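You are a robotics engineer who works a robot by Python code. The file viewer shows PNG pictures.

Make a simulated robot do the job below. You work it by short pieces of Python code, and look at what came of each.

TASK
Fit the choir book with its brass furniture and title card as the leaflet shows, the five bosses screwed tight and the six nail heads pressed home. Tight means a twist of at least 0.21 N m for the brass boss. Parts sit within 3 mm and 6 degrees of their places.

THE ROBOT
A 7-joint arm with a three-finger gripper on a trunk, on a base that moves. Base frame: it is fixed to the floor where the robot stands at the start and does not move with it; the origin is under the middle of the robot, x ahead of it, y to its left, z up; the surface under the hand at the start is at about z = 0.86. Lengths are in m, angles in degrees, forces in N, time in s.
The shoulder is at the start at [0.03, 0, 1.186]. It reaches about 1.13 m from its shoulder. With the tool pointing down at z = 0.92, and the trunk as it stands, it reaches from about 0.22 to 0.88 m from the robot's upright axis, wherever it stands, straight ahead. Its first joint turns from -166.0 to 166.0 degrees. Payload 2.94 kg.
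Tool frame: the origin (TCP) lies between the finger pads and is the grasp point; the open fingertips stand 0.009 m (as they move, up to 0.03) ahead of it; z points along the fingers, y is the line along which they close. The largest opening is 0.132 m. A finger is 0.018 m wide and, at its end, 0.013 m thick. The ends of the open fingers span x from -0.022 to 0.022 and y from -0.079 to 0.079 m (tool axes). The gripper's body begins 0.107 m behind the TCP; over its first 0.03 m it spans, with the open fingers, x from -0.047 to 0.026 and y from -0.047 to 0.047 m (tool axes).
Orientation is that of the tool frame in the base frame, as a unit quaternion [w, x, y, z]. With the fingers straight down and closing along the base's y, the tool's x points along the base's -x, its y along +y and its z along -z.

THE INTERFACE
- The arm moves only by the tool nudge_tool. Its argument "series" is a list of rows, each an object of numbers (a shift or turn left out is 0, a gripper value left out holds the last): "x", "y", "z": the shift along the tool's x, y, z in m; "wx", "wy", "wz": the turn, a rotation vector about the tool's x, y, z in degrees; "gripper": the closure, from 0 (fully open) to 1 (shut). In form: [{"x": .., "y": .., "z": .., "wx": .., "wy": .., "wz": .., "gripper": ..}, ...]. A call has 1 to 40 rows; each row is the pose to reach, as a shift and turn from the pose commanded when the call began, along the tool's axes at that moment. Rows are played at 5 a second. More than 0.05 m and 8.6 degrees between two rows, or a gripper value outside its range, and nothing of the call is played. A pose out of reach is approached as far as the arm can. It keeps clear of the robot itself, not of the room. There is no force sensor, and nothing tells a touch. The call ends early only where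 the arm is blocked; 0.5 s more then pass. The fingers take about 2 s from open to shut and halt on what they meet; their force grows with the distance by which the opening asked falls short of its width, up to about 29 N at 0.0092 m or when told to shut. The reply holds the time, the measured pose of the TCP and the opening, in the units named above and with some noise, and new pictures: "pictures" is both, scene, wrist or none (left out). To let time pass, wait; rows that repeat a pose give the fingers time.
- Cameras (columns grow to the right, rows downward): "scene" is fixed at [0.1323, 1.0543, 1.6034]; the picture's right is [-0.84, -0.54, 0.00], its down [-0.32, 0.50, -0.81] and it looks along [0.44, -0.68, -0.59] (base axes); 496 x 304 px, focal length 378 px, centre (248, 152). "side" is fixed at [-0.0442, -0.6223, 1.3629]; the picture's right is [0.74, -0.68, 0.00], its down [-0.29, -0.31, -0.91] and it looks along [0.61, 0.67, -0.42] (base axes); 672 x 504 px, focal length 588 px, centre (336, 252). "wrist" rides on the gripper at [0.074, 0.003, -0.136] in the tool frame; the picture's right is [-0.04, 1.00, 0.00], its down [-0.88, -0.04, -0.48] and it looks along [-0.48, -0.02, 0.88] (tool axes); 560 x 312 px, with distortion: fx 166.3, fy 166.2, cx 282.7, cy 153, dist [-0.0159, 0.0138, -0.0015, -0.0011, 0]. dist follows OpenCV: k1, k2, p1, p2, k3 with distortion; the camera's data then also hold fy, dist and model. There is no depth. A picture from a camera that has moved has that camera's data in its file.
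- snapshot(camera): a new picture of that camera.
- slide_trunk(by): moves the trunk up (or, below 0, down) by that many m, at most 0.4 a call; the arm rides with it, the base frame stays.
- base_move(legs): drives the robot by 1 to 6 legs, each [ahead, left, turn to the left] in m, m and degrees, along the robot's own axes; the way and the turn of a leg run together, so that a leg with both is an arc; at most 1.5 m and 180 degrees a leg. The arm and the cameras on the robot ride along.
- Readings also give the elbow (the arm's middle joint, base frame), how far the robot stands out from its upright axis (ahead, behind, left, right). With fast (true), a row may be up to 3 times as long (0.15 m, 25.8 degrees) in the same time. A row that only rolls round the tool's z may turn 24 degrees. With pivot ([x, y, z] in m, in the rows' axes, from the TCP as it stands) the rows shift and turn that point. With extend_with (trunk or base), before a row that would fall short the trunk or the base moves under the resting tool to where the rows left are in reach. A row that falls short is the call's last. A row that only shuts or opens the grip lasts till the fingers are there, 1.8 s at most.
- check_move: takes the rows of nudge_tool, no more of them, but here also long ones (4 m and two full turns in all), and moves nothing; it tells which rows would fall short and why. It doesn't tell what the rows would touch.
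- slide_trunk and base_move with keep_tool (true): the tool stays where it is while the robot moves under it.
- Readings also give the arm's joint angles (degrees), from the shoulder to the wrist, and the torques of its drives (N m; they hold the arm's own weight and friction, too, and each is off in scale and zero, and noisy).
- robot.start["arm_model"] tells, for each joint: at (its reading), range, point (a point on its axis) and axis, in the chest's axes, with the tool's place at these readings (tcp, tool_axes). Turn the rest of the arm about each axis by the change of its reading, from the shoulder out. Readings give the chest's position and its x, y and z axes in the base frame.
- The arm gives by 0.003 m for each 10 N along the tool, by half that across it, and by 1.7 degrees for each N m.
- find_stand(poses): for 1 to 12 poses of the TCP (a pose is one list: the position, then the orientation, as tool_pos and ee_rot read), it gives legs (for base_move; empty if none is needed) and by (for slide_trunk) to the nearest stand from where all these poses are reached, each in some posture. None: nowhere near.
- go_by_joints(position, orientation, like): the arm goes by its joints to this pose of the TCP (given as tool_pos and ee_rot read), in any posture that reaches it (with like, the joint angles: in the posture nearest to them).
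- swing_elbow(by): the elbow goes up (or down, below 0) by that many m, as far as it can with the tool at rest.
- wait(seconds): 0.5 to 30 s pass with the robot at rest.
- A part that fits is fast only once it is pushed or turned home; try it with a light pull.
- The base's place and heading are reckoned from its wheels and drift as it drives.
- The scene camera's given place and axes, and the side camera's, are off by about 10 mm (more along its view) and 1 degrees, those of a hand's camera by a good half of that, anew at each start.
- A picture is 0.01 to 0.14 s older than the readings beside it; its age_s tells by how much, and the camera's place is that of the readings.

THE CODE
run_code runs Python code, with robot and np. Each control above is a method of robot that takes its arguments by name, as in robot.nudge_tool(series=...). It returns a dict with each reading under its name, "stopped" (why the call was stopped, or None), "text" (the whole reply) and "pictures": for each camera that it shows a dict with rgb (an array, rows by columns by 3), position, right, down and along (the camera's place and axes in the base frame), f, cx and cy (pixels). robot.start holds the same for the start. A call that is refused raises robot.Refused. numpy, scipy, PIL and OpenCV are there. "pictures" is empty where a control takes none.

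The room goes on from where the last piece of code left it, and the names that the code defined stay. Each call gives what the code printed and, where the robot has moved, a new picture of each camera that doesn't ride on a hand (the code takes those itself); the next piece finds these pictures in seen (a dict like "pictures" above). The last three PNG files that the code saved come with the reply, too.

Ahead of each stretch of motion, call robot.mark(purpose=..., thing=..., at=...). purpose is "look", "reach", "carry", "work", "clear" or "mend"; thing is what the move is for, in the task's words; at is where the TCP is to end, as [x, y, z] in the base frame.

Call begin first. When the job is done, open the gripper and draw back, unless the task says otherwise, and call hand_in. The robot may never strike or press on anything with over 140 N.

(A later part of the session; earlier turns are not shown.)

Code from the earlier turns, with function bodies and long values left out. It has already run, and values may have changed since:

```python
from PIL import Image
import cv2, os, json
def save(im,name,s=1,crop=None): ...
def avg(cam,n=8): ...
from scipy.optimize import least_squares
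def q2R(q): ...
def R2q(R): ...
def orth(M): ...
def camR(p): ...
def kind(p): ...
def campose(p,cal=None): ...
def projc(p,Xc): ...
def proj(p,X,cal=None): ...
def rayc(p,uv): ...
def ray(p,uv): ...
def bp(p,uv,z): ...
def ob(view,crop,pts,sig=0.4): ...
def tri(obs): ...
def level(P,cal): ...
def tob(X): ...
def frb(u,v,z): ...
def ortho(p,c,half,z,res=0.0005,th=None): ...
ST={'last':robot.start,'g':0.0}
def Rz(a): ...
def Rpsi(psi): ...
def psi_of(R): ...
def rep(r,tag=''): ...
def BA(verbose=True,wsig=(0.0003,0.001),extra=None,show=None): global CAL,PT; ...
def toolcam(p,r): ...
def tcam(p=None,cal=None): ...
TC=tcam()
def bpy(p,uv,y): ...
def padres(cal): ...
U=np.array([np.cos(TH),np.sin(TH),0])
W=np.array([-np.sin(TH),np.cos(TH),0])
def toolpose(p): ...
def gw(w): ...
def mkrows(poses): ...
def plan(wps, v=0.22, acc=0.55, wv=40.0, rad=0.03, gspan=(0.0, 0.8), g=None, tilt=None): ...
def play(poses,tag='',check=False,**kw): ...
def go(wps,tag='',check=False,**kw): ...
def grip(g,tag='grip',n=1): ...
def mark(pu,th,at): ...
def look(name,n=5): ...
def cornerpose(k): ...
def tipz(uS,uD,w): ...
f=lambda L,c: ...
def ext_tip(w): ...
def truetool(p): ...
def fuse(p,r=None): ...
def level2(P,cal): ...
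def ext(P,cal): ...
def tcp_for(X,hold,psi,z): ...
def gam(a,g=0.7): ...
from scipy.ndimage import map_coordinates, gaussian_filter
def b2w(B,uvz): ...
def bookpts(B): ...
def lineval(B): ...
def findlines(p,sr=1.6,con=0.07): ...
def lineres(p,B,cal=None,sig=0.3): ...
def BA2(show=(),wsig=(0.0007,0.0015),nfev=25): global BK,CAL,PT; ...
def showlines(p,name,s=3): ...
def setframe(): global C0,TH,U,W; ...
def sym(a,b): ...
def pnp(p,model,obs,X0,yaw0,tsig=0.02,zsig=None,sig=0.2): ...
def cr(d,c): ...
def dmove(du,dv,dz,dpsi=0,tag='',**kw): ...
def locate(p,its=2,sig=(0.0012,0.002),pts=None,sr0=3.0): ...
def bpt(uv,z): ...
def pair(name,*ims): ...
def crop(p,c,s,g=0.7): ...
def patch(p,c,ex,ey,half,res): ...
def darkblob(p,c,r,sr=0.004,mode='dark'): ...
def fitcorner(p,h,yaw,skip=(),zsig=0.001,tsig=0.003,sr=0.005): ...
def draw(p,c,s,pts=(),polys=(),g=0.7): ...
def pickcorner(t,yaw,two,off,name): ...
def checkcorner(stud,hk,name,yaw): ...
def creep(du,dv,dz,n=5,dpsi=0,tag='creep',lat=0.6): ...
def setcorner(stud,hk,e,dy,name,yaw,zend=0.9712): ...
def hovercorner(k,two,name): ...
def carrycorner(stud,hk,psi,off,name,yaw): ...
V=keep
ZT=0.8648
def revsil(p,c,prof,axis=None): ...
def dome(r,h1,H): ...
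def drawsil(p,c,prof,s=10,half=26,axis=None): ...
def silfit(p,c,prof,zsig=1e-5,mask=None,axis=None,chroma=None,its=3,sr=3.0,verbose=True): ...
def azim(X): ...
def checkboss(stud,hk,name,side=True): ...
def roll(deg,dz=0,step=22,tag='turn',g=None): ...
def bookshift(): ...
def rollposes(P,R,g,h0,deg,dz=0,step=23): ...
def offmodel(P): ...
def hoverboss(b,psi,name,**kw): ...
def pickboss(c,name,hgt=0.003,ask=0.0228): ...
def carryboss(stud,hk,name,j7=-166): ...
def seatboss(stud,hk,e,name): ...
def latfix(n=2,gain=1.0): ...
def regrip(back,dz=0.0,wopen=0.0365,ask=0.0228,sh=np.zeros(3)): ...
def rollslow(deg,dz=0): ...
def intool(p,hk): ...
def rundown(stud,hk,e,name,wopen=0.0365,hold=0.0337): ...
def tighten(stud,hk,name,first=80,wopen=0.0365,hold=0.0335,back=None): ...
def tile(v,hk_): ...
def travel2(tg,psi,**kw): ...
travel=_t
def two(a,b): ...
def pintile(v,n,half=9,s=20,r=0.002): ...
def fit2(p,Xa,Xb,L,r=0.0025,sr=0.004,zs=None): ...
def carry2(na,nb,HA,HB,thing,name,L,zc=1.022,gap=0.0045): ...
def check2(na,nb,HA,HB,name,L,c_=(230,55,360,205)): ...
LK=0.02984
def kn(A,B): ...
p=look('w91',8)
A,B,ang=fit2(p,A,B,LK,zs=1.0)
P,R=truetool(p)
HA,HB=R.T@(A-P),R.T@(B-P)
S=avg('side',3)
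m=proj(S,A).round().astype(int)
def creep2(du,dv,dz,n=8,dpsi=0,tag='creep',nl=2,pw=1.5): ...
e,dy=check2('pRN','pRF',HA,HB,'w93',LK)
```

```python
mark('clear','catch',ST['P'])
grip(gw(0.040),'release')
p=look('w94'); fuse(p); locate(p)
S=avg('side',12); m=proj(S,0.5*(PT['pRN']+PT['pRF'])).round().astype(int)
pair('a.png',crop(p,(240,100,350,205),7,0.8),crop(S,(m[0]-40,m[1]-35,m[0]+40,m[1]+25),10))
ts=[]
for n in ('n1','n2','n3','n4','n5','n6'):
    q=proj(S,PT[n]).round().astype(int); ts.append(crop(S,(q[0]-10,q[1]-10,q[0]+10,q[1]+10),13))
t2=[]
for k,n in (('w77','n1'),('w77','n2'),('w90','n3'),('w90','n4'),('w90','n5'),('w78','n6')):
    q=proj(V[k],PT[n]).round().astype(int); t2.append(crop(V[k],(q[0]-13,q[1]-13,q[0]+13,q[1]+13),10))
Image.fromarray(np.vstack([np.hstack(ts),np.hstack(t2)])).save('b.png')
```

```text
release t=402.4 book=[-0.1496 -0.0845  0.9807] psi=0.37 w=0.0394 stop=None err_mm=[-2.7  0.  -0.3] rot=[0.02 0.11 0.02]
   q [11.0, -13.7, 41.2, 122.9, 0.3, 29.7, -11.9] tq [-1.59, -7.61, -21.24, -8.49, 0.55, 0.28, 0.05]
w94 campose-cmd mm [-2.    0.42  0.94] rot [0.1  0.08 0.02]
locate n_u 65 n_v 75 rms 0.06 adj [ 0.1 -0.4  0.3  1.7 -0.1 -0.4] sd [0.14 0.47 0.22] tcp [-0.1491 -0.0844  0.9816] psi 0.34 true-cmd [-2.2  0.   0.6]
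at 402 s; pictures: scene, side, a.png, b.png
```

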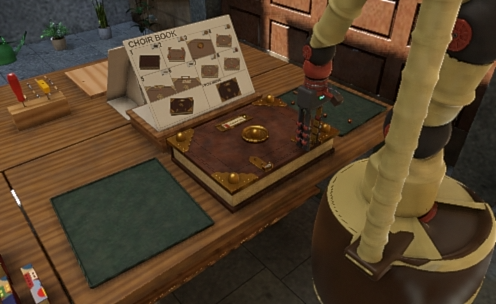

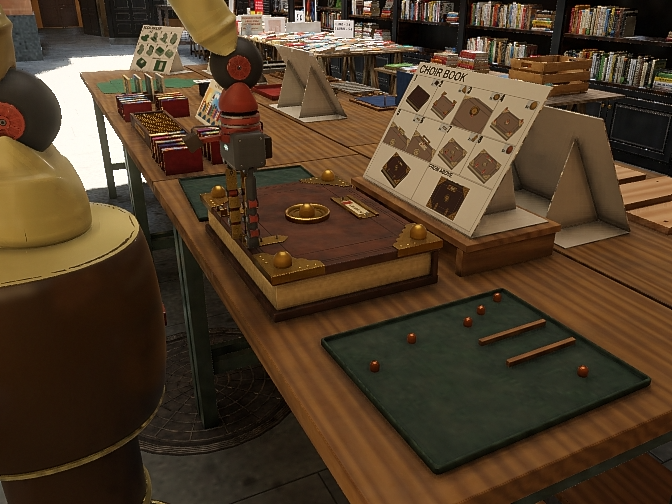

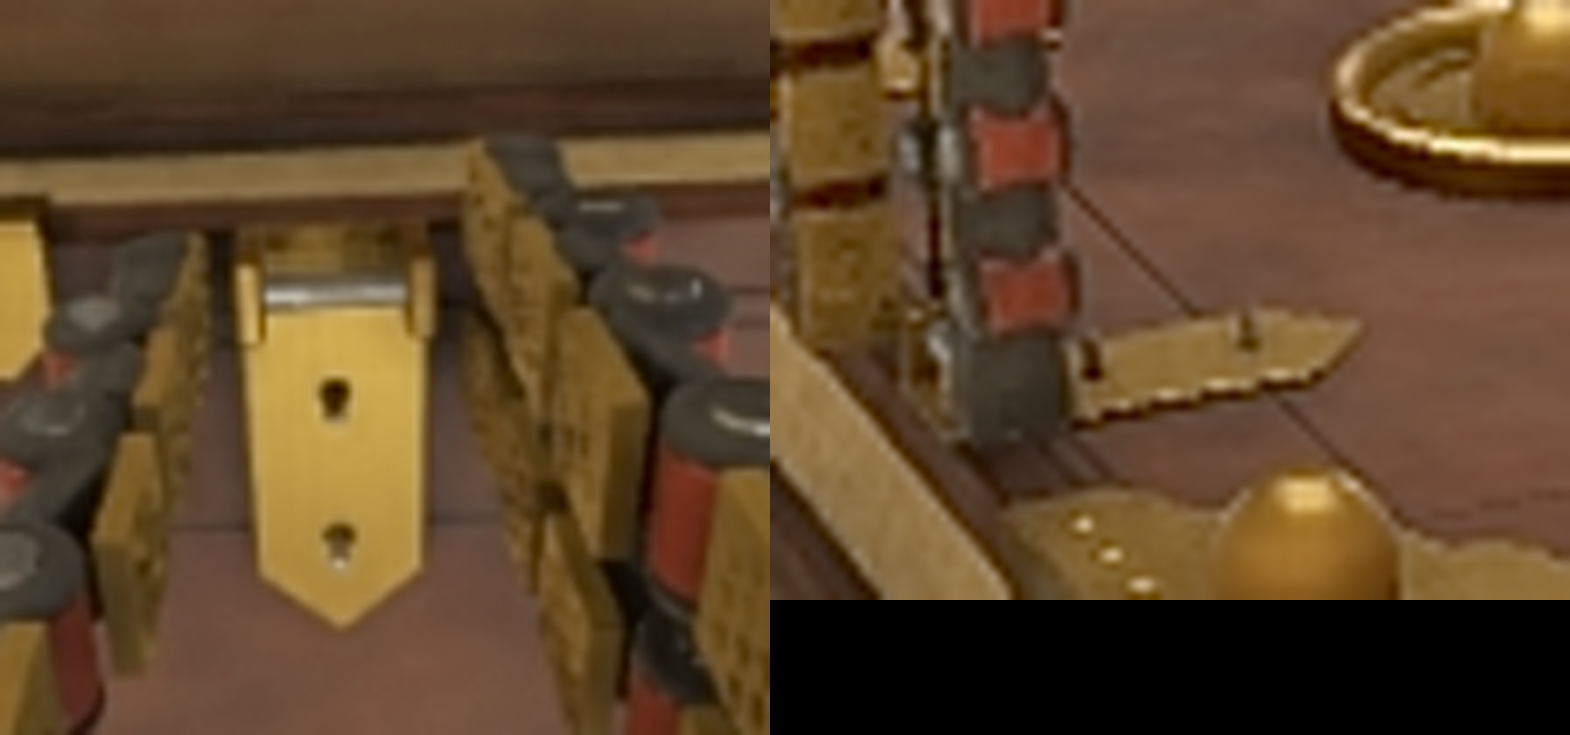

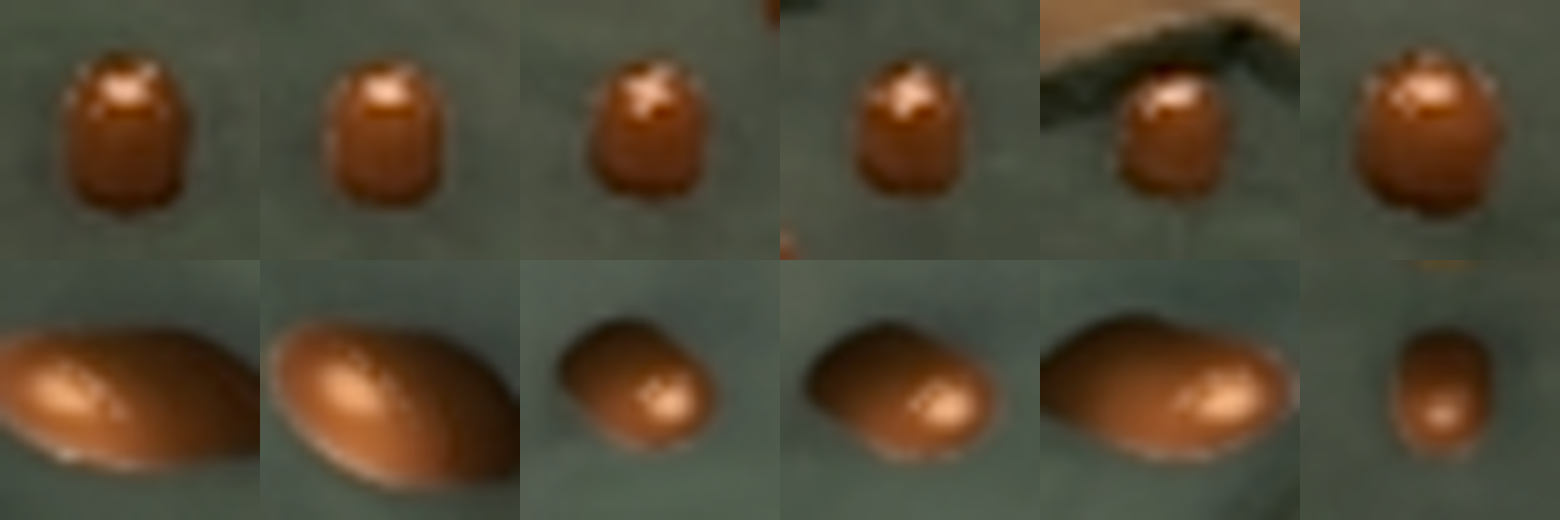

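```python
cop=lambda rgb:(rgb[...,0]-rgb[...,1])/(rgb.sum(2)+15)
NP=dome(0.0065,0.008,0.0145)
def edges(p,c,prof,F,sr=3.0,mask=None,thr=0.04):
    hull=revsil(p,c,prof); E=[]
    for a in np.linspace(0,2*np.pi,48,endpoint=False):
        n=np.array([np.cos(a),np.sin(a)])
        if mask and not mask(np.degrees(a)): continue
        q=hull[np.argmax(hull@n)]; ss=np.arange(-sr-1.5,sr+1.51,0.1); g=q+ss[:,None]*n-0.5
        if g[:,0].min()<0 or g[:,1].min()<0 or g[:,0].max()>F.shape[1]-1 or g[:,1].max()>F.shape[0]-1: continue
        pr=gaussian_filter(map_coordinates(F,[g[:,1],g[:,0]],order=1),4); D=pr[:-20]-pr[20:]; j=np.argmax(D[5:-5])+5
        if D[j]>thr: E.append((n,q+ss[10+j]*n))
    return np.array([e[0] for e in E]),np.array([e[1] for e in E])
def ring(prof):
    ang=np.linspace(0,2*np.pi,72,endpoint=False)
    return np.concatenate([np.stack([r*np.cos(ang),r*np.sin(ang),np.full_like(ang,z)],-1) for r,z in prof])
sets=[('w77','n2'),('w77','n3'),('w77','n4'),('w77','n5'),('w77','n6'),('w78','n6'),('w78','n3'),('w83','n1'),('w83','n2'),('w83','n3'),('w83','n4'),('w83','n5'),('w85','n1'),('w85','n2'),('w85','n3'),('w85','n5'),('w90','n3'),('w90','n4'),('w90','n5'),('w90','n6'),('w71','n2'),('w71','n3'),('w71','n4'),('w71','n5'),('w71','n1')]
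C={}; tl=[]
for k,n in sets:
    c=PT[n].copy(); c[2]=ZT
    try:
        print(k,n,end=' '); C[k,n]=silfit(V[k],c,NP,chroma=cop); tl.append(drawsil(V[k],C[k,n],NP,6,18))
    except Exception as ex: print('fail',ex); tl.append(np.zeros((216,216,3),np.uint8))
while len(tl)%7: tl.append(np.zeros((216,216,3),np.uint8))
Image.fromarray(np.vstack([np.hstack(tl[i:i+7]) for i in range(0,len(tl),7)])).save('a.png')
```

```text
w77 n2 sil [ 0.0118 -0.3694  0.8648] grow px -0.48 n 48 mad 0.12
w77 n3 sil [ 0.1168 -0.3693  0.8648] grow px -0.28 n 48 mad 0.13
w77 n4 sil [ 0.1594 -0.3485  0.8648] grow px -0.13 n 48 mad 0.08
w77 n5 sil [ 0.2117 -0.3259  0.8648] grow px 0.42 n 22 mad 0.08
w77 n6 sil [ 0.1787 -0.5453  0.8648] grow px -0.32 n 48 mad 0.12
w78 n6 sil [ 0.1798 -0.5442  0.8648] grow px -0.39 n 48 mad 0.11
w78 n3 sil [ 0.118  -0.369   0.8648] grow px -0.17 n 48 mad 0.23
w83 n1 sil [-0.0753 -0.4061  0.8648] grow px -0.4 n 48 mad 0.11
w83 n2 sil [ 0.0102 -0.3684  0.8648] grow px -0.25 n 48 mad 0.14
w83 n3 sil [ 0.1154 -0.3681  0.8648] grow px -0.25 n 48 mad 0.06
w83 n4 sil [ 0.1582 -0.3473  0.8648] grow px -0.35 n 48 mad 0.15
w83 n5 sil [ 0.2103 -0.3253  0.8648] grow px -0.6 n 48 mad 0.1
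w85 n1 sil [-0.0728 -0.4065  0.8648] grow px -0.66 n 48 mad 0.14
w85 n2 sil [ 0.0117 -0.3697  0.8648] grow px 0.06 n 48 mad 0.15
w85 n3 sil [ 0.117  -0.369   0.8648] grow px -0.51 n 48 mad 0.09
w85 n5 sil [ 0.2111 -0.3265  0.8648] grow px -0.62 n 48 mad 0.09
w90 n3 sil [ 0.116  -0.3678  0.8648] grow px -0.47 n 48 mad 0.12
w90 n4 sil [ 0.1584 -0.3469  0.8648] grow px -0.64 n 48 mad 0.14
w90 n5 sil [ 0.2102 -0.3247  0.8648] grow px -0.76 n 48 mad 0.15
w90 n6 fail matmul: Input operand 1 has a mismatch in its core dimension 0, with gufunc signature (n?,k),(k,m?)->(n?,m?) (size 0 is different from 2)
w71 n2 sil [ 0.012  -0.3695  0.8648] grow px -0.41 n 48 mad 0.15
w71 n3 sil [ 0.1167 -0.37    0.8648] grow px 0.45 n 48 mad 0.16
w71 n4 sil [ 0.1595 -0.3488  0.8648] grow px -0.02 n 48 mad 0.09
w71 n5 sil [ 0.212  -0.3262  0.8648] grow px 0.31 n 17 mad 0.09
w71 n1 sil [-0.0731 -0.4073  0.8648] grow px -0.63 n 48 mad 0.16
at 402 s; pictures: a.png
```

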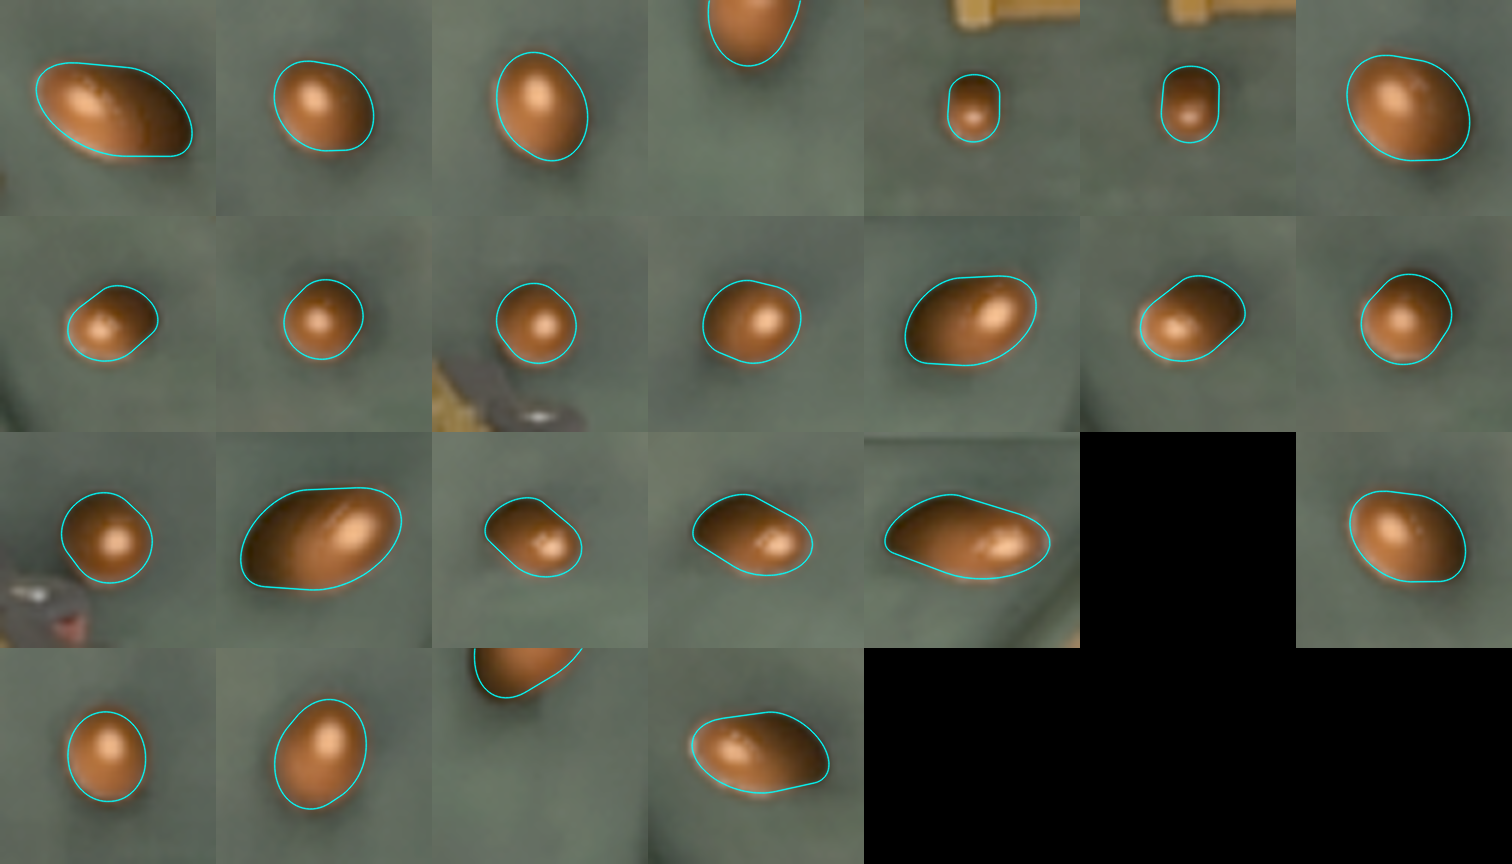

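```python
def toolplane(p,x,yr,zr,res=0.0001):
    ys=np.arange(yr[0],yr[1],res); zs=np.arange(zr[0],zr[1],res)
    X=np.stack([np.full((len(zs),len(ys)),x),np.broadcast_to(ys,(len(zs),len(ys))),np.broadcast_to(zs[:,None],(len(zs),len(ys)))],-1)
    uv=(proj(TC,X)-0.5).astype(np.float32); im=gam(cv2.remap(p['rgb'],uv[...,0],uv[...,1],cv2.INTER_CUBIC),0.6).copy()
    for y in np.arange(np.ceil(yr[0]*200)/200,yr[1],0.005):
        for z in np.arange(np.ceil(zr[0]*200)/200,zr[1],0.005): cv2.circle(im,(int(round((y-yr[0])/res)),int(round((z-zr[0])/res))),1,(0,255,255),-1)
    return im
print(V['w89']['w'],V['w91']['w'])
pair('a.png',toolplane(V['w89'],0.009,(-0.045,-0.005),(-0.02,0.045)),toolplane(V['w89'],0.022,(0.005,0.045),(-0.02,0.045)),toolplane(V['w77'],0.009,(-0.05,-0.01),(-0.02,0.045)))
p=V['w78']; pair('b.png',crop(p,(262,160,316,196),20,0.7))
p=V['w71']; im,_=ortho(p,PT['c2a']+0.012*W,(0.022,0.03),0.8666,res=0.0001)
im2,_=ortho(V['w79'],PT['c2a']+0.012*W-0.005*U,(0.027,0.03),0.8666,res=0.0001); pair('c.png',gam(im,.7),gam(im2,.7))
print(tob(campose(V['w71'])[1]),tob(campose(V['w79'])[1]),tob(PT['c2a']))
```

```text
0.0404 0.0299
[ 0.123  -0.3764  1.066 ] [ 0.1937 -0.375   1.0382] [ 0.0714 -0.4114  0.8666]
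at 402 s; pictures: a.png, b.png, c.png
```

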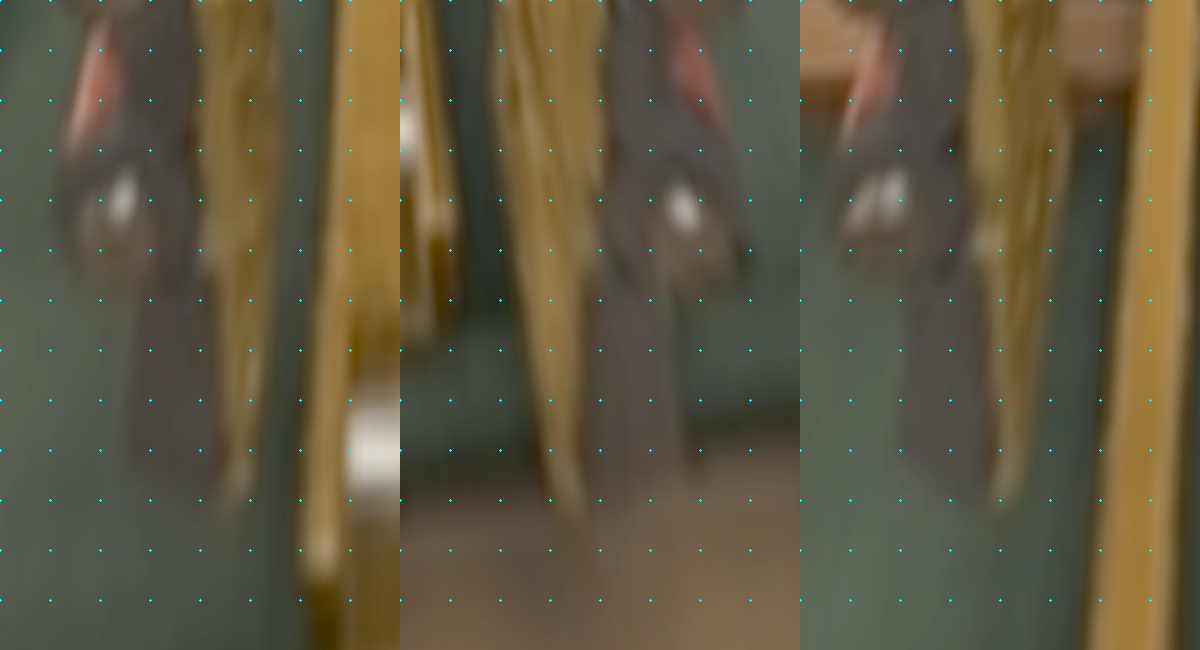

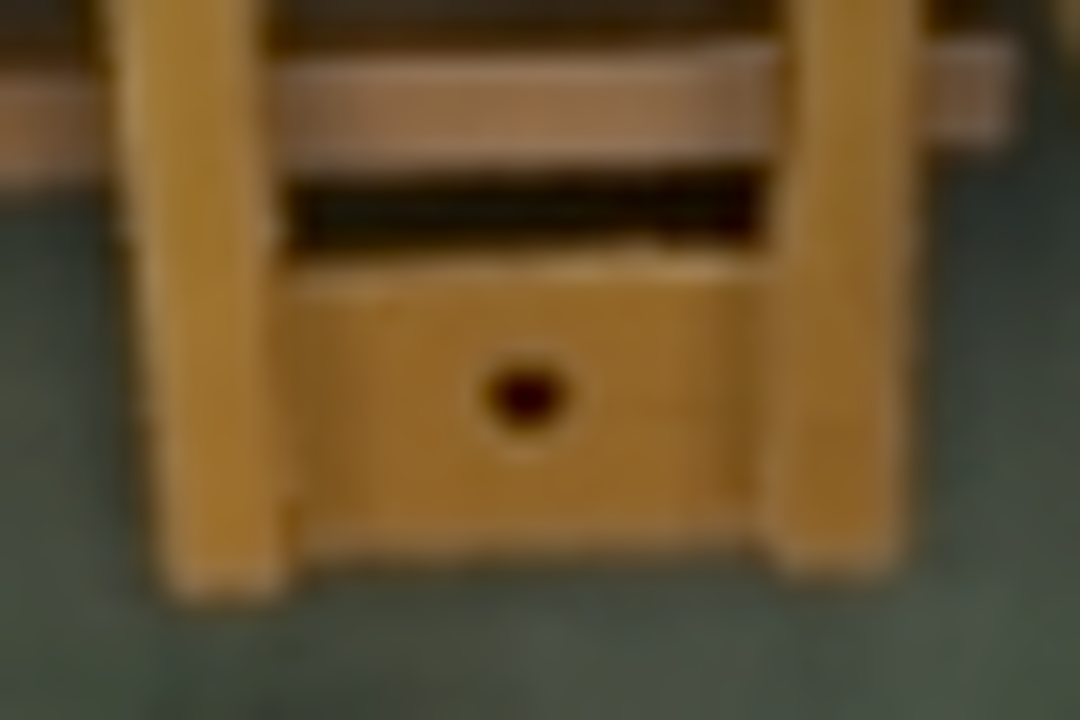

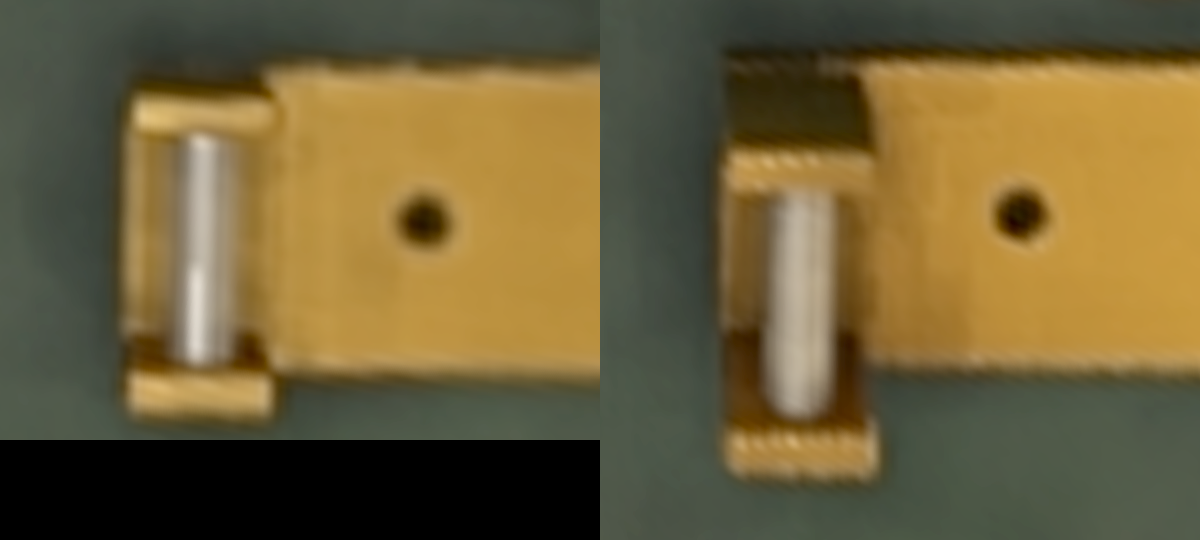

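```python
for n in ('n1','n2','n3','n4','n5','n6'):
    cs=np.array([C[k] for k in C if k[1]==n]); PT[n]=np.median(cs,0); print(n,tob(PT[n]),round(azim(PT[n]),1))
for n in ('pLN','pLF','pRN','pRF','pCL','pCR'): print(n,round(azim(PT[n]),1))
ims=[]
for k in ('w83','w85','w90'):
    im,back=ortho(V[k],PT['n5'],(0.05,0.05),0.8705,res=0.0002); im=gam(im,0.7).copy(); cv2.circle(im,(250,250),33,(0,255,255),1); ims.append(im)
pair('a.png',*ims)
```

```text
n1 [-0.0733 -0.4066  0.8648] -41.8
n2 [ 0.0118 -0.3695  0.8648] -34.0
n3 [ 0.1166 -0.3692  0.8648] -29.2
n4 [ 0.1589 -0.3478  0.8648] -26.1
n5 [ 0.211  -0.3262  0.8648] -23.0
n6 [ 0.1793 -0.5447  0.8648] -37.4
pLN 16.0
pLF 14.9
pRN -9.5
pRF -8.8
pCL 7.1
pCR -2.7
at 402 s; pictures: a.png
```

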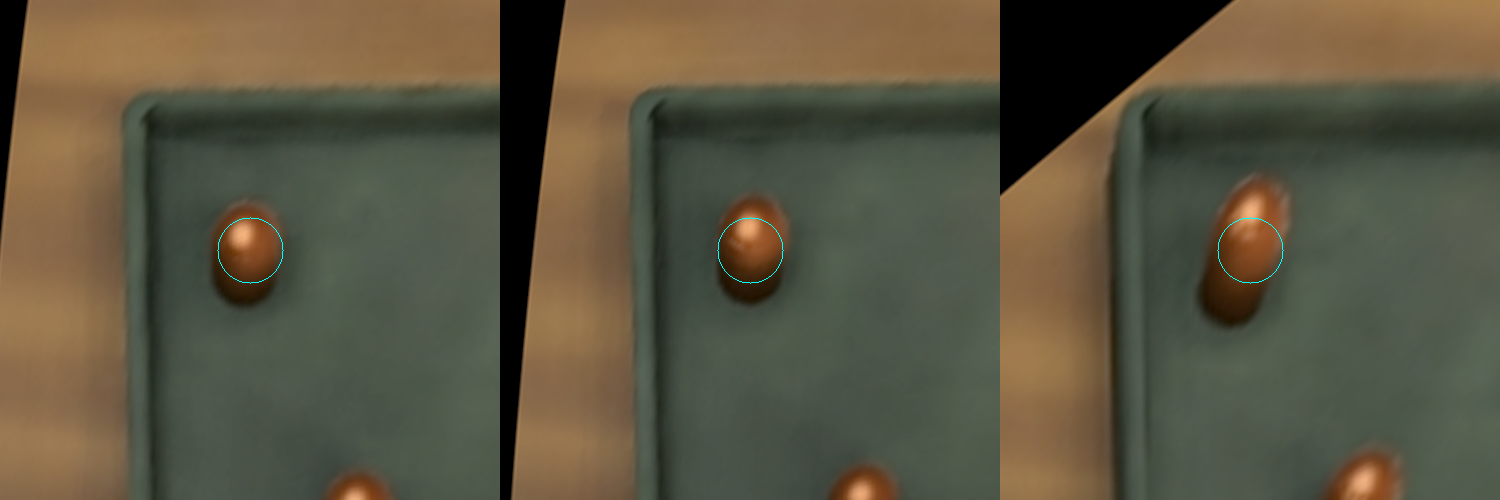

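```python
ims=[]
for k,n in (('w83','n1'),('w85','n1'),('w77','n6')):
    im,back=ortho(V[k],PT[n],(0.05,0.05),0.8705,res=0.0002); im=gam(im,0.7).copy(); cv2.circle(im,(250,250),33,(0,255,255),1); ims.append(im)
pair('a.png',*ims)
```

```text
at 402 s; pictures: a.png
```

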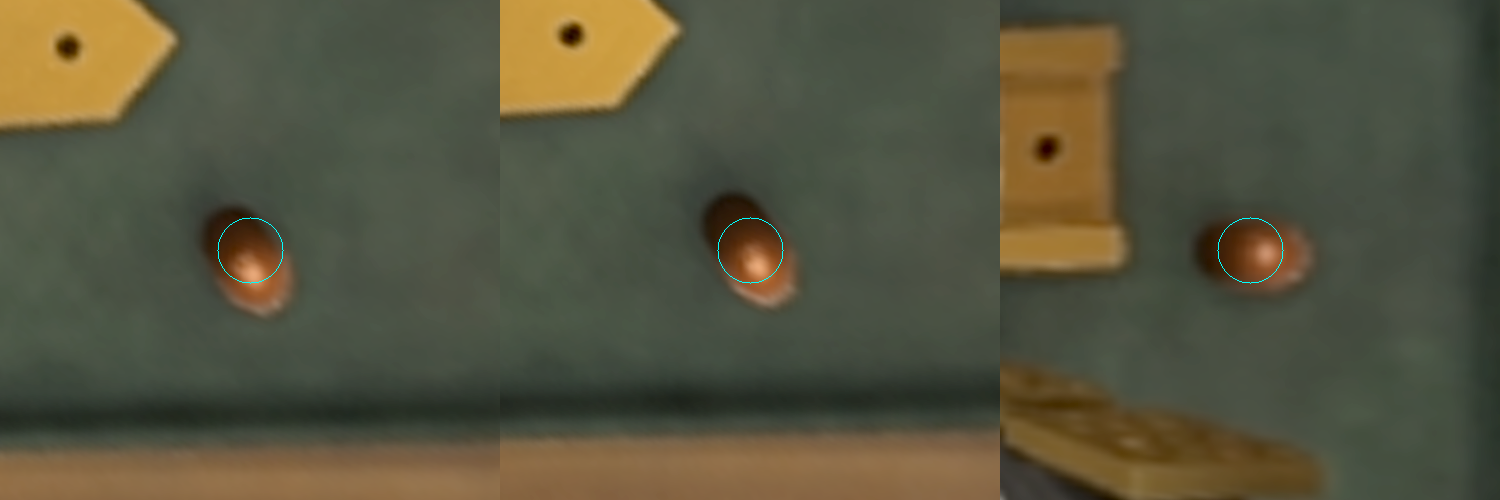

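```python
def nreach(n,psi,name,zc=1.02,gspan=(0.25,0.6),spread=(0,1)):
    tg=tcp_for(PT[n],np.array([0,0.0005,0]),psi,0.918); tg-=offmodel(tg)
    mark('reach','nail head',tg-[0,0,0.0195])
    travel(tg,psi,zc=zc,tag='to '+n,tail=0.014,nt=6,g=gw(0.023),gspan=gspan,rad=0.035,spread=spread)
    p=look(name); fuse(p); c=silfit(p,PT[n],NP,chroma=cop); P,R=truetool(p)
    print('true',tob(P),'true-cmd',(P-p['cmdP'])*1000,'head in tool',R.T@(c-P)*1000)
    pair('a.png',crop(p,(245,100,325,180),8,0.7),drawsil(p,c,NP,16,16)); return p,c
p,c=nreach('n1',-90,'w95')
```

```text
to n1 t=407.8 book=[-0.0754 -0.4078  0.9173] psi=-89.90 w=0.0231 stop=None err_mm=[-3.9 -1.9 -0.1] rot=[0.  0.  0.1]
   q [44.0, 18.1, 36.5, 90.0, 0.2, 35.1, 45.6] tq [-2.05, -18.45, -27.27, -9.18, 0.58, 0.2, 0.13]
w95 campose-cmd mm [-3.12 -2.08 -0.77] rot [ 0.08 -0.01 -0.03]
sil [-0.0748 -0.4067  0.8648] grow px -0.64 n 48 mad 0.13
true [-0.075  -0.4078  0.917 ] true-cmd [-3.5082 -1.9965 -0.4177] head in tool [ 1.1022  0.2047 52.151 ]
at 408 s; pictures: scene, side, a.png
```

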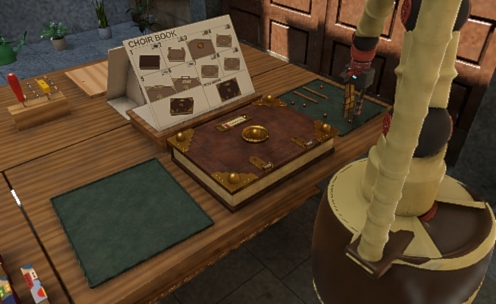

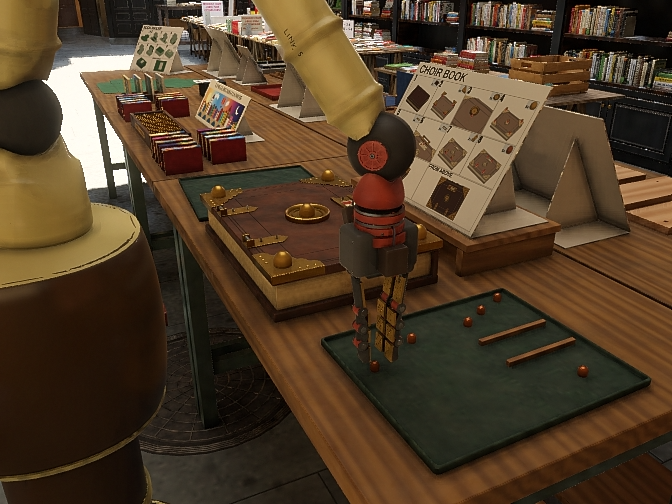

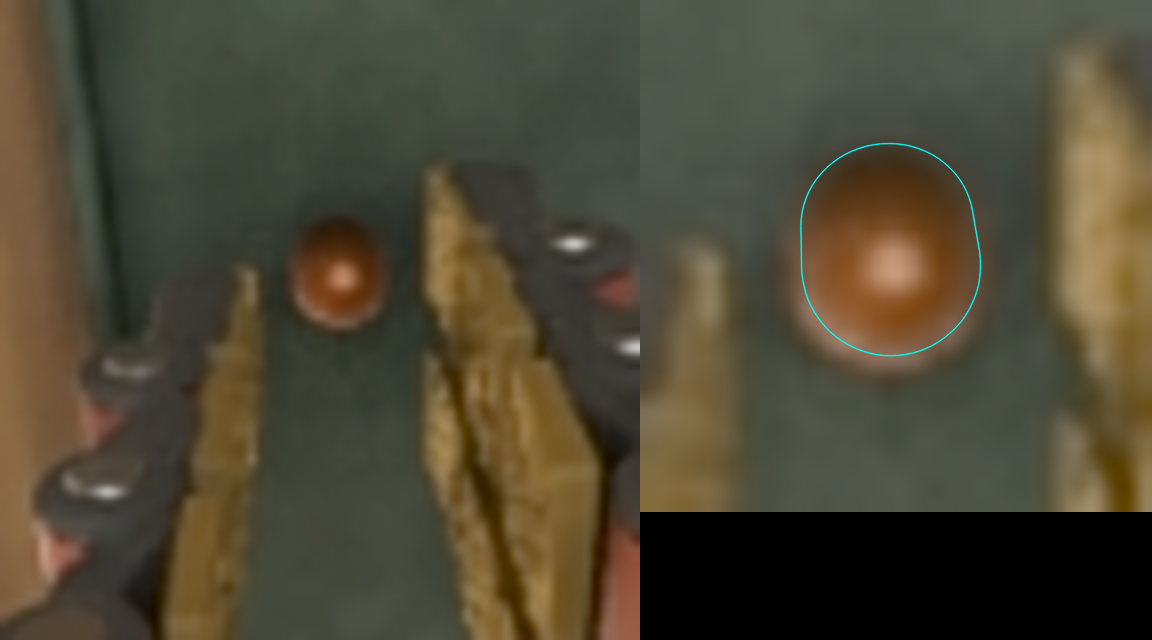

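```python
def lab(p): 
    if 'lab' not in p: p['lab']=cv2.cvtColor(p['rgb'].astype(np.float32)/255,cv2.COLOR_RGB2Lab).astype(float)
    return p['lab']
def edges2(p,hull,sr=1.5,mask=None,wc=0.8,na=48):
    Lb=lab(p); E=[]
    for a in np.linspace(0,2*np.pi,na,endpoint=False):
        n=np.array([np.cos(a),np.sin(a)])
        if mask and not mask(np.degrees(a)): continue
        q=hull[np.argmax(hull@n)]; ss=np.arange(-sr-1,sr+1.01,0.05); g=q+ss[:,None]*n-0.5
        if g.min()<2 or g[:,0].max()>557 or g[:,1].max()>309: continue
        x0,y0=np.maximum(np.floor(g.min(0)).astype(int)-4,0); sub=Lb[y0:y0+18,x0:x0+18]
        pr=np.stack([map_coordinates(sub[...,k],[g[:,1]-y0,g[:,0]-x0],order=3,mode='nearest') for k in range(3)],1)*[1,wc,wc]
        D=np.linalg.norm(pr[:-16]-pr[16:],axis=1); j=np.argmax(D[12:-12])+12
        if 12<j<len(D)-13: E.append((n,q+ss[8+j]*n,D[j]))
    return np.array([e[0] for e in E]),np.array([e[1] for e in E]),np.array([e[2] for e in E])
sets2=[k for k in C if k not in (('w77','n5'),('w71','n5'))]+[('w95','n1')]; C['w95','n1']=c
shp=np.array([0.0065,0.008,0.0145,0.0]); CC={k:C[k].copy() for k in sets2}
for it in range(2):
    ED={k:edges2(V[k[0]],revsil(V[k[0]],CC[k],dome(*shp[:3]))) for k in sets2}
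    def res(x):
        L=ring(dome(*x[:3])); r=[]
        for i,k in enumerate(sets2):
            N,Q,D=ED[k]; h=proj(V[k[0]],np.r_[x[4+2*i:6+2*i],ZT]+L); r.append(((h@N.T).max(0)+x[3]-(N*Q).sum(1))/0.25)
        return np.concatenate(r)
    s=least_squares(res,np.r_[shp,np.concatenate([CC[k][:2] for k in sets2])],x_scale=[.001]*3+[1]+[.001]*(2*len(sets2)),loss='cauchy',max_nfev=25)
    shp=s.x[:4]; CC={k:np.r_[s.x[4+2*i:6+2*i],ZT] for i,k in enumerate(sets2)}; print(shp*[1000,1000,1000,1],np.median(np.abs(s.fun))*0.25)
P,R=truetool(p); print(R.T@(CC['w95','n1']-P)*1000)
tl=[]
for k in [('w95','n1'),('w78','n6'),('w90','n3'),('w83','n2')]:
    a=drawsil(V[k[0]],CC[k],dome(*shp[:3]),18,11); hull=revsil(V[k[0]],CC[k],dome(*shp[:3])); m=hull.mean(0).round()-11
    for q in ED[k][1]: cv2.circle(a,tuple(np.int32((q-m)*18)),2,(255,255,0),-1)
    tl.append(a)
pair('a.png',*tl)
```

```text
[ 6.3532  8.2313 12.7581  0.3945] 0.1506074679188174
[ 6.2421  8.293  12.9342  0.527 ] 0.13109917622313105
[ 0.4445 -0.0157 52.1505]
at 408 s; pictures: a.png
```

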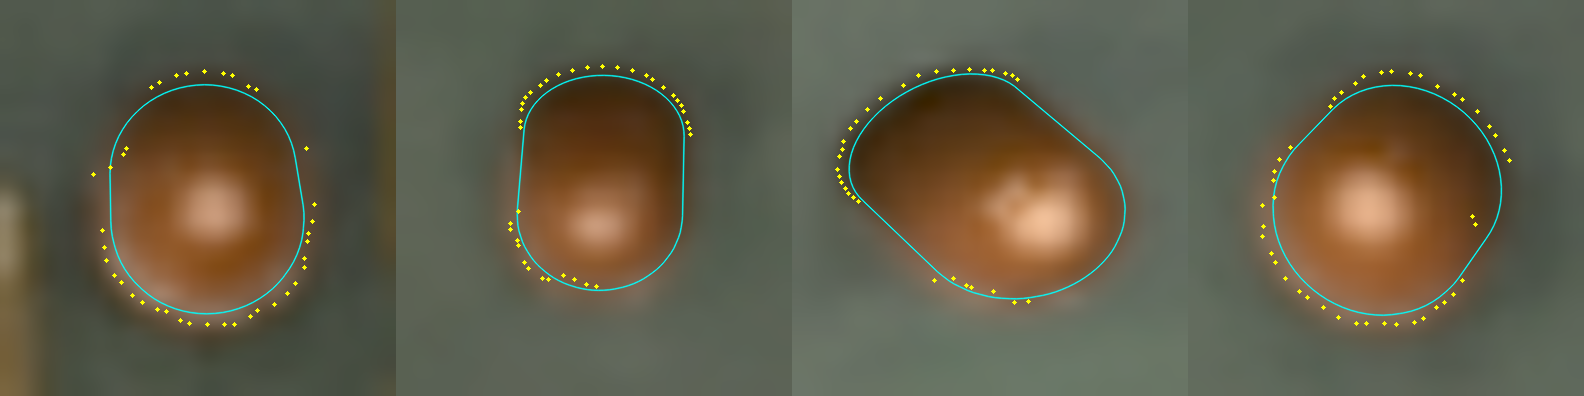

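```python
rows=[]
NP=dome(0.0065,0.008,0.0145)
for ch in (None,0,1):
    tl=[]
    for k in [('w95','n1'),('w78','n6'),('w90','n3'),('w83','n2')]:
        q=V[k[0]]; hull=revsil(q,C[k],NP); m=hull.mean(0).round().astype(int); c_=(m[0]-11,m[1]-11,m[0]+11,m[1]+11)
        if ch is None: a=q['rgb'][c_[1]:c_[3],c_[0]:c_[2]]; a=gam(a,0.7)
        else:
            a=lab(q)[c_[1]:c_[3],c_[0]:c_[2],ch]; a=np.uint8(np.clip((a-(10 if ch==0 else -12))*(5 if ch==0 else 6),0,255)); a=np.dstack([a]*3)
        a=cv2.resize(a,None,fx=16,fy=16,interpolation=cv2.INTER_NEAREST).copy(); cv2.polylines(a,[np.int32(((hull-c_[:2])*16-0.5)*16)],True,(0,255,255),1,cv2.LINE_AA,4); tl.append(a)
    rows.append(np.hstack(tl))
Image.fromarray(np.vstack(rows)).save('a.png')
```

```text
at 408 s; pictures: a.png
```

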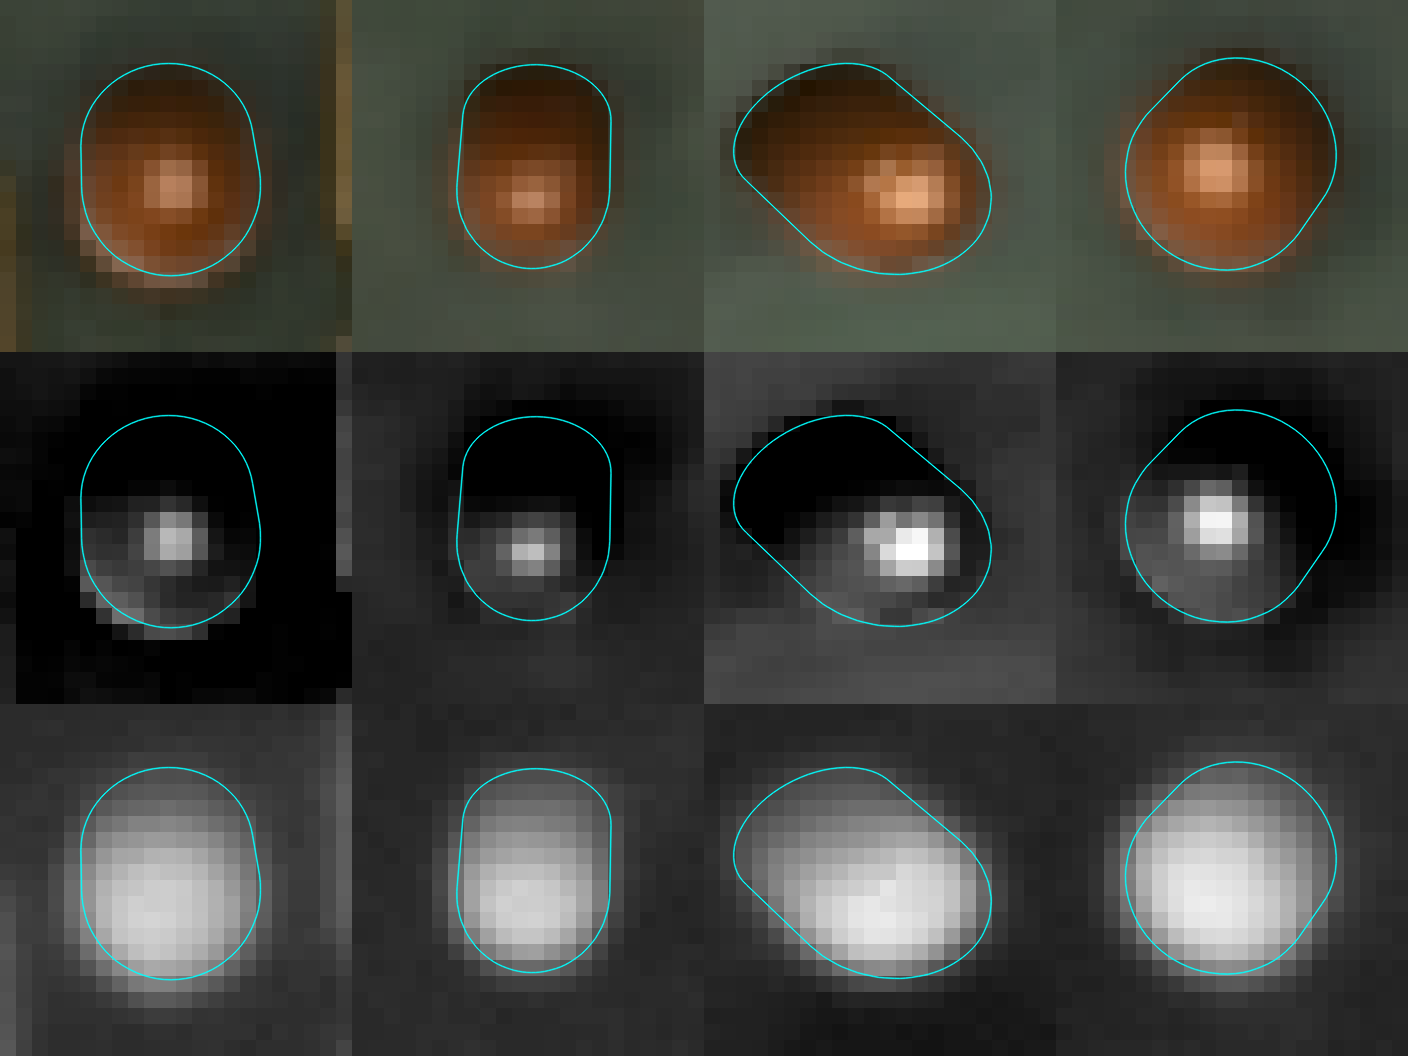

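```python
NP=dome(0.0067,0.008,0.0147)
def headfit(p,c0,mask=None,sr=1.6,verbose=True):
    c=np.array(c0,float); L=ring(NP)
    for it in range(2):
        N,Q,D=edges2(p,revsil(p,c,NP),sr=sr if it==0 else 1.0,mask=mask,wc=0.5); w=np.clip(D/np.median(D),0.3,1.3)
        def res(x):
            h=proj(p,np.r_[x[:2],c[2]]+L); return np.r_[w*((h@N.T).max(0)+x[2]-(N*Q).sum(1))/0.25,x[2]/0.15,(x[:2]-c0[:2])/0.003]
        s=least_squares(res,np.r_[c[:2],0],x_scale=[.001,.001,1],loss='cauchy'); c[:2]=s.x[:2]
    p['ed']=Q
    if verbose: print('headfit',tob(c),'grow',round(s.x[2],2),'n',len(Q))
    return c
def drawhead(p,c,s=16,half=14):
    a=drawsil(p,c,NP,s,half); m=revsil(p,c,NP).mean(0).round()-half
    for q in p.get('ed',[]): cv2.circle(a,tuple(np.int32((q-m)*s)),2,(255,255,0),-1)
    return a
def ndown(p,c,name,h=0.004,w=0.75):
    P,R=truetool(p); off=w*(P-p['cmdP'])+(1-w)*offmodel(ST['P'])
    tg=tcp_for(c,np.array([0,0.0003,0]),ST['psi'],0)-off; tg[2]=ZT+h+0.0296-0.5*((P-p['cmdP'])[2]+0.0008)-0.5*offmodel(ST['P'])[2]
    d=tg-ST['P']; print('step',np.round([d@U*1e3,d@W*1e3,d[2]*1e3],1))
    creep(d@U,d@W,d[2],n=6,lat=0.4,tag='down')
    p=look(name); fuse(p); c1=silfit(p,c,NP,chroma=cop); c=headfit(p,c1); P,R=truetool(p)
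    print('true',tob(P),'true-cmd',(P-p['cmdP'])*1000,'head in tool',R.T@(c-P)*1000,'chroma',R.T@(c1-P)*1000)
    S=avg('side',3); m=proj(S,c).round().astype(int)
    pair('a.png',crop(p,(245,100,325,180),8,0.7),drawhead(p,c),crop(S,(m[0]-22,m[1]-35,m[0]+22,m[1]+15),12)); return p,c
c=headfit(p,c); P,R=truetool(p); print(R.T@(c-P)*1000)
p,c=ndown(p,c,'w96')
```

```text
headfit [-0.0749 -0.4073  0.8648] grow 0.21 n 48
[ 0.5109  0.0447 52.1506]
step [ -0.5   0.4 -19.3]
down t=410.1 book=[-0.0737 -0.4068  0.8993] psi=-89.90 w=0.0231 stop=None err_mm=[-1.7 -1.9  1.2] rot=[0.  0.  0.1]
   q [44.0, 19.8, 37.3, 89.3, 0.2, 33.4, 45.7] tq [-1.62, -17.91, -26.96, -8.9, 0.46, 0.12, 0.12]
w96 campose-cmd mm [-1.6  -2.02  1.68] rot [-0.08 -0.11 -0.07]
sil [-0.0748 -0.4067  0.8648] grow px -0.67 n 48 mad 0.16
headfit [-0.0747 -0.4068  0.8648] grow 0.22 n 45
true [-0.0737 -0.4069  0.8995] true-cmd [-1.6334 -1.9527  1.4575] head in tool [ 0.0409 -1.1035 34.7253] chroma [ 0.184  -1.1885 34.7252]
at 410 s; pictures: scene, side, a.png
```

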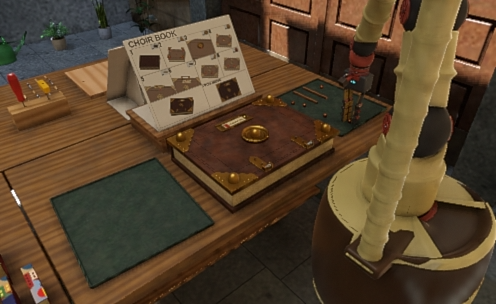

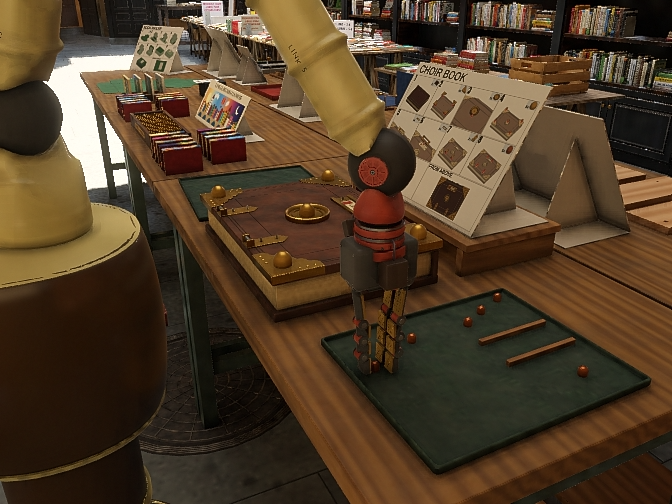

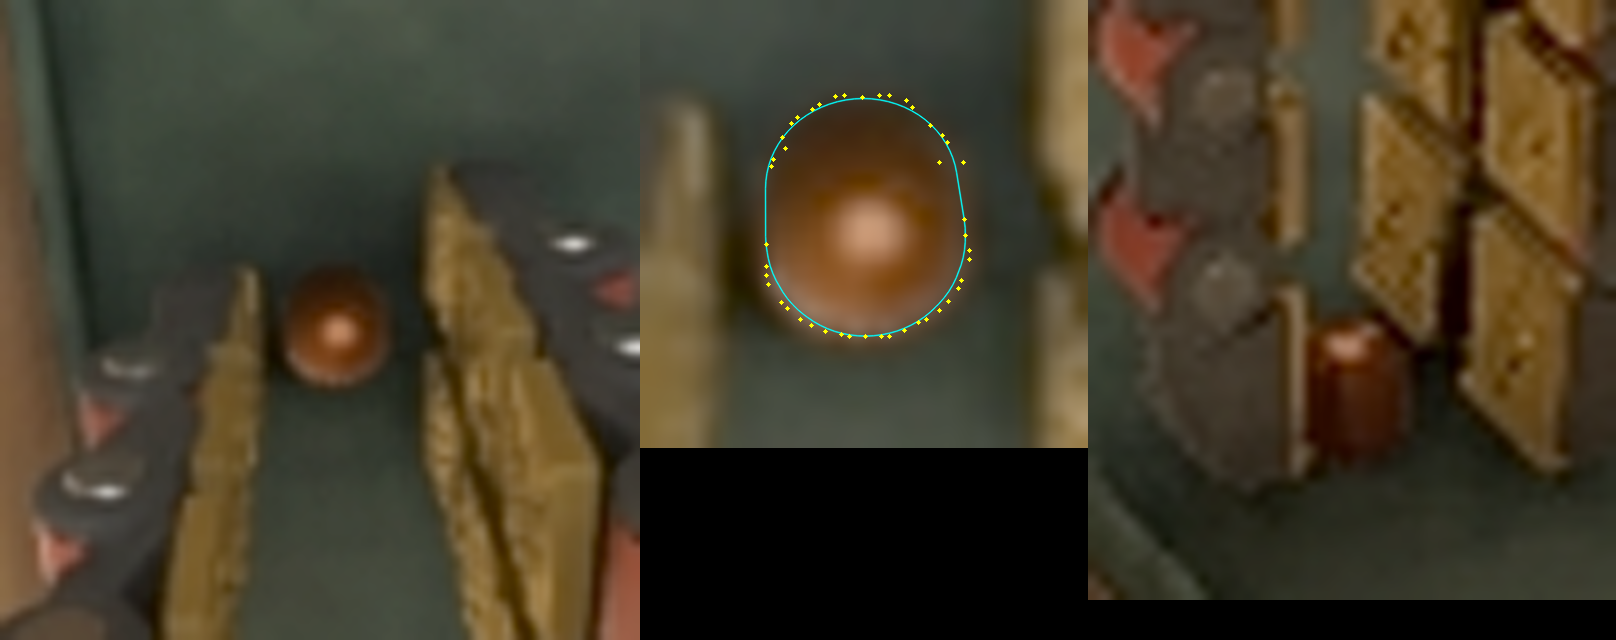

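```python
def nclose(c,name):
    grip(gw(0.002),'close')
    p=look(name,8); fuse(p); P,R=truetool(p)
    c0=P+R@np.array([(R.T@(c-P))[0]*0.5,0.0006,0]); c0[2]=ZT
    c=headfit(p,c0,mask=lambda a:(45<=a<=135 or 225<=a<=315))
    H=R.T@(c-P); print('true',tob(P),'true-cmd',(P-p['cmdP'])*1000,'head in tool',H*1000,'hl',hilite(p,H))
    S=avg('side',3); m=proj(S,c).round().astype(int)
    pair('a.png',crop(p,(245,100,325,180),8,0.7),drawhead(p,c),crop(S,(m[0]-22,m[1]-35,m[0]+22,m[1]+15),12)); return p,H
def hilite(p,H):
    q=proj(TC,H-[0,0,0.0135]); x0,y0=np.floor(q).astype(int)-3; B=p['rgb'][y0:y0+7,x0:x0+7].astype(float); B=B[...,2]+B[...,1]
    w=np.clip(B-0.5*(B.max()+np.median(B)),0,None); yy,xx=np.mgrid[:7,:7]+0.5
    return np.round([x0+(w*xx).sum()/w.sum(),y0+(w*yy).sum()/w.sum()],2)
P,R=truetool(p); print('before',hilite(p,R.T@(c-P)))
p,H=nclose(c,'w97')
```

```text
before [287.31 141.45]
close t=411.0 book=[-0.0739 -0.4082  0.8969] psi=-89.90 w=0.0124 stop=None err_mm=[-2.3 -3.2 -1.2] rot=[0.09 0.07 0.1 ]
   q [44.0, 19.9, 37.3, 89.3, 0.2, 33.5, 45.6] tq [-2.04, -17.67, -27.37, -9.58, 0.39, 0.19, 0.11]
w97 campose-cmd mm [-2.07 -2.7   0.09] rot [ 0.11 -0.03  0.03]
headfit [-0.0735 -0.4078  0.8648] grow -0.04 n 23
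true [-0.0739 -0.408   0.8975] true-cmd [-2.1698 -2.9465 -0.5415] head in tool [ 0.123   0.3641 32.7275] hl [289.24 142.27]
at 411 s; pictures: scene, side, a.png
```

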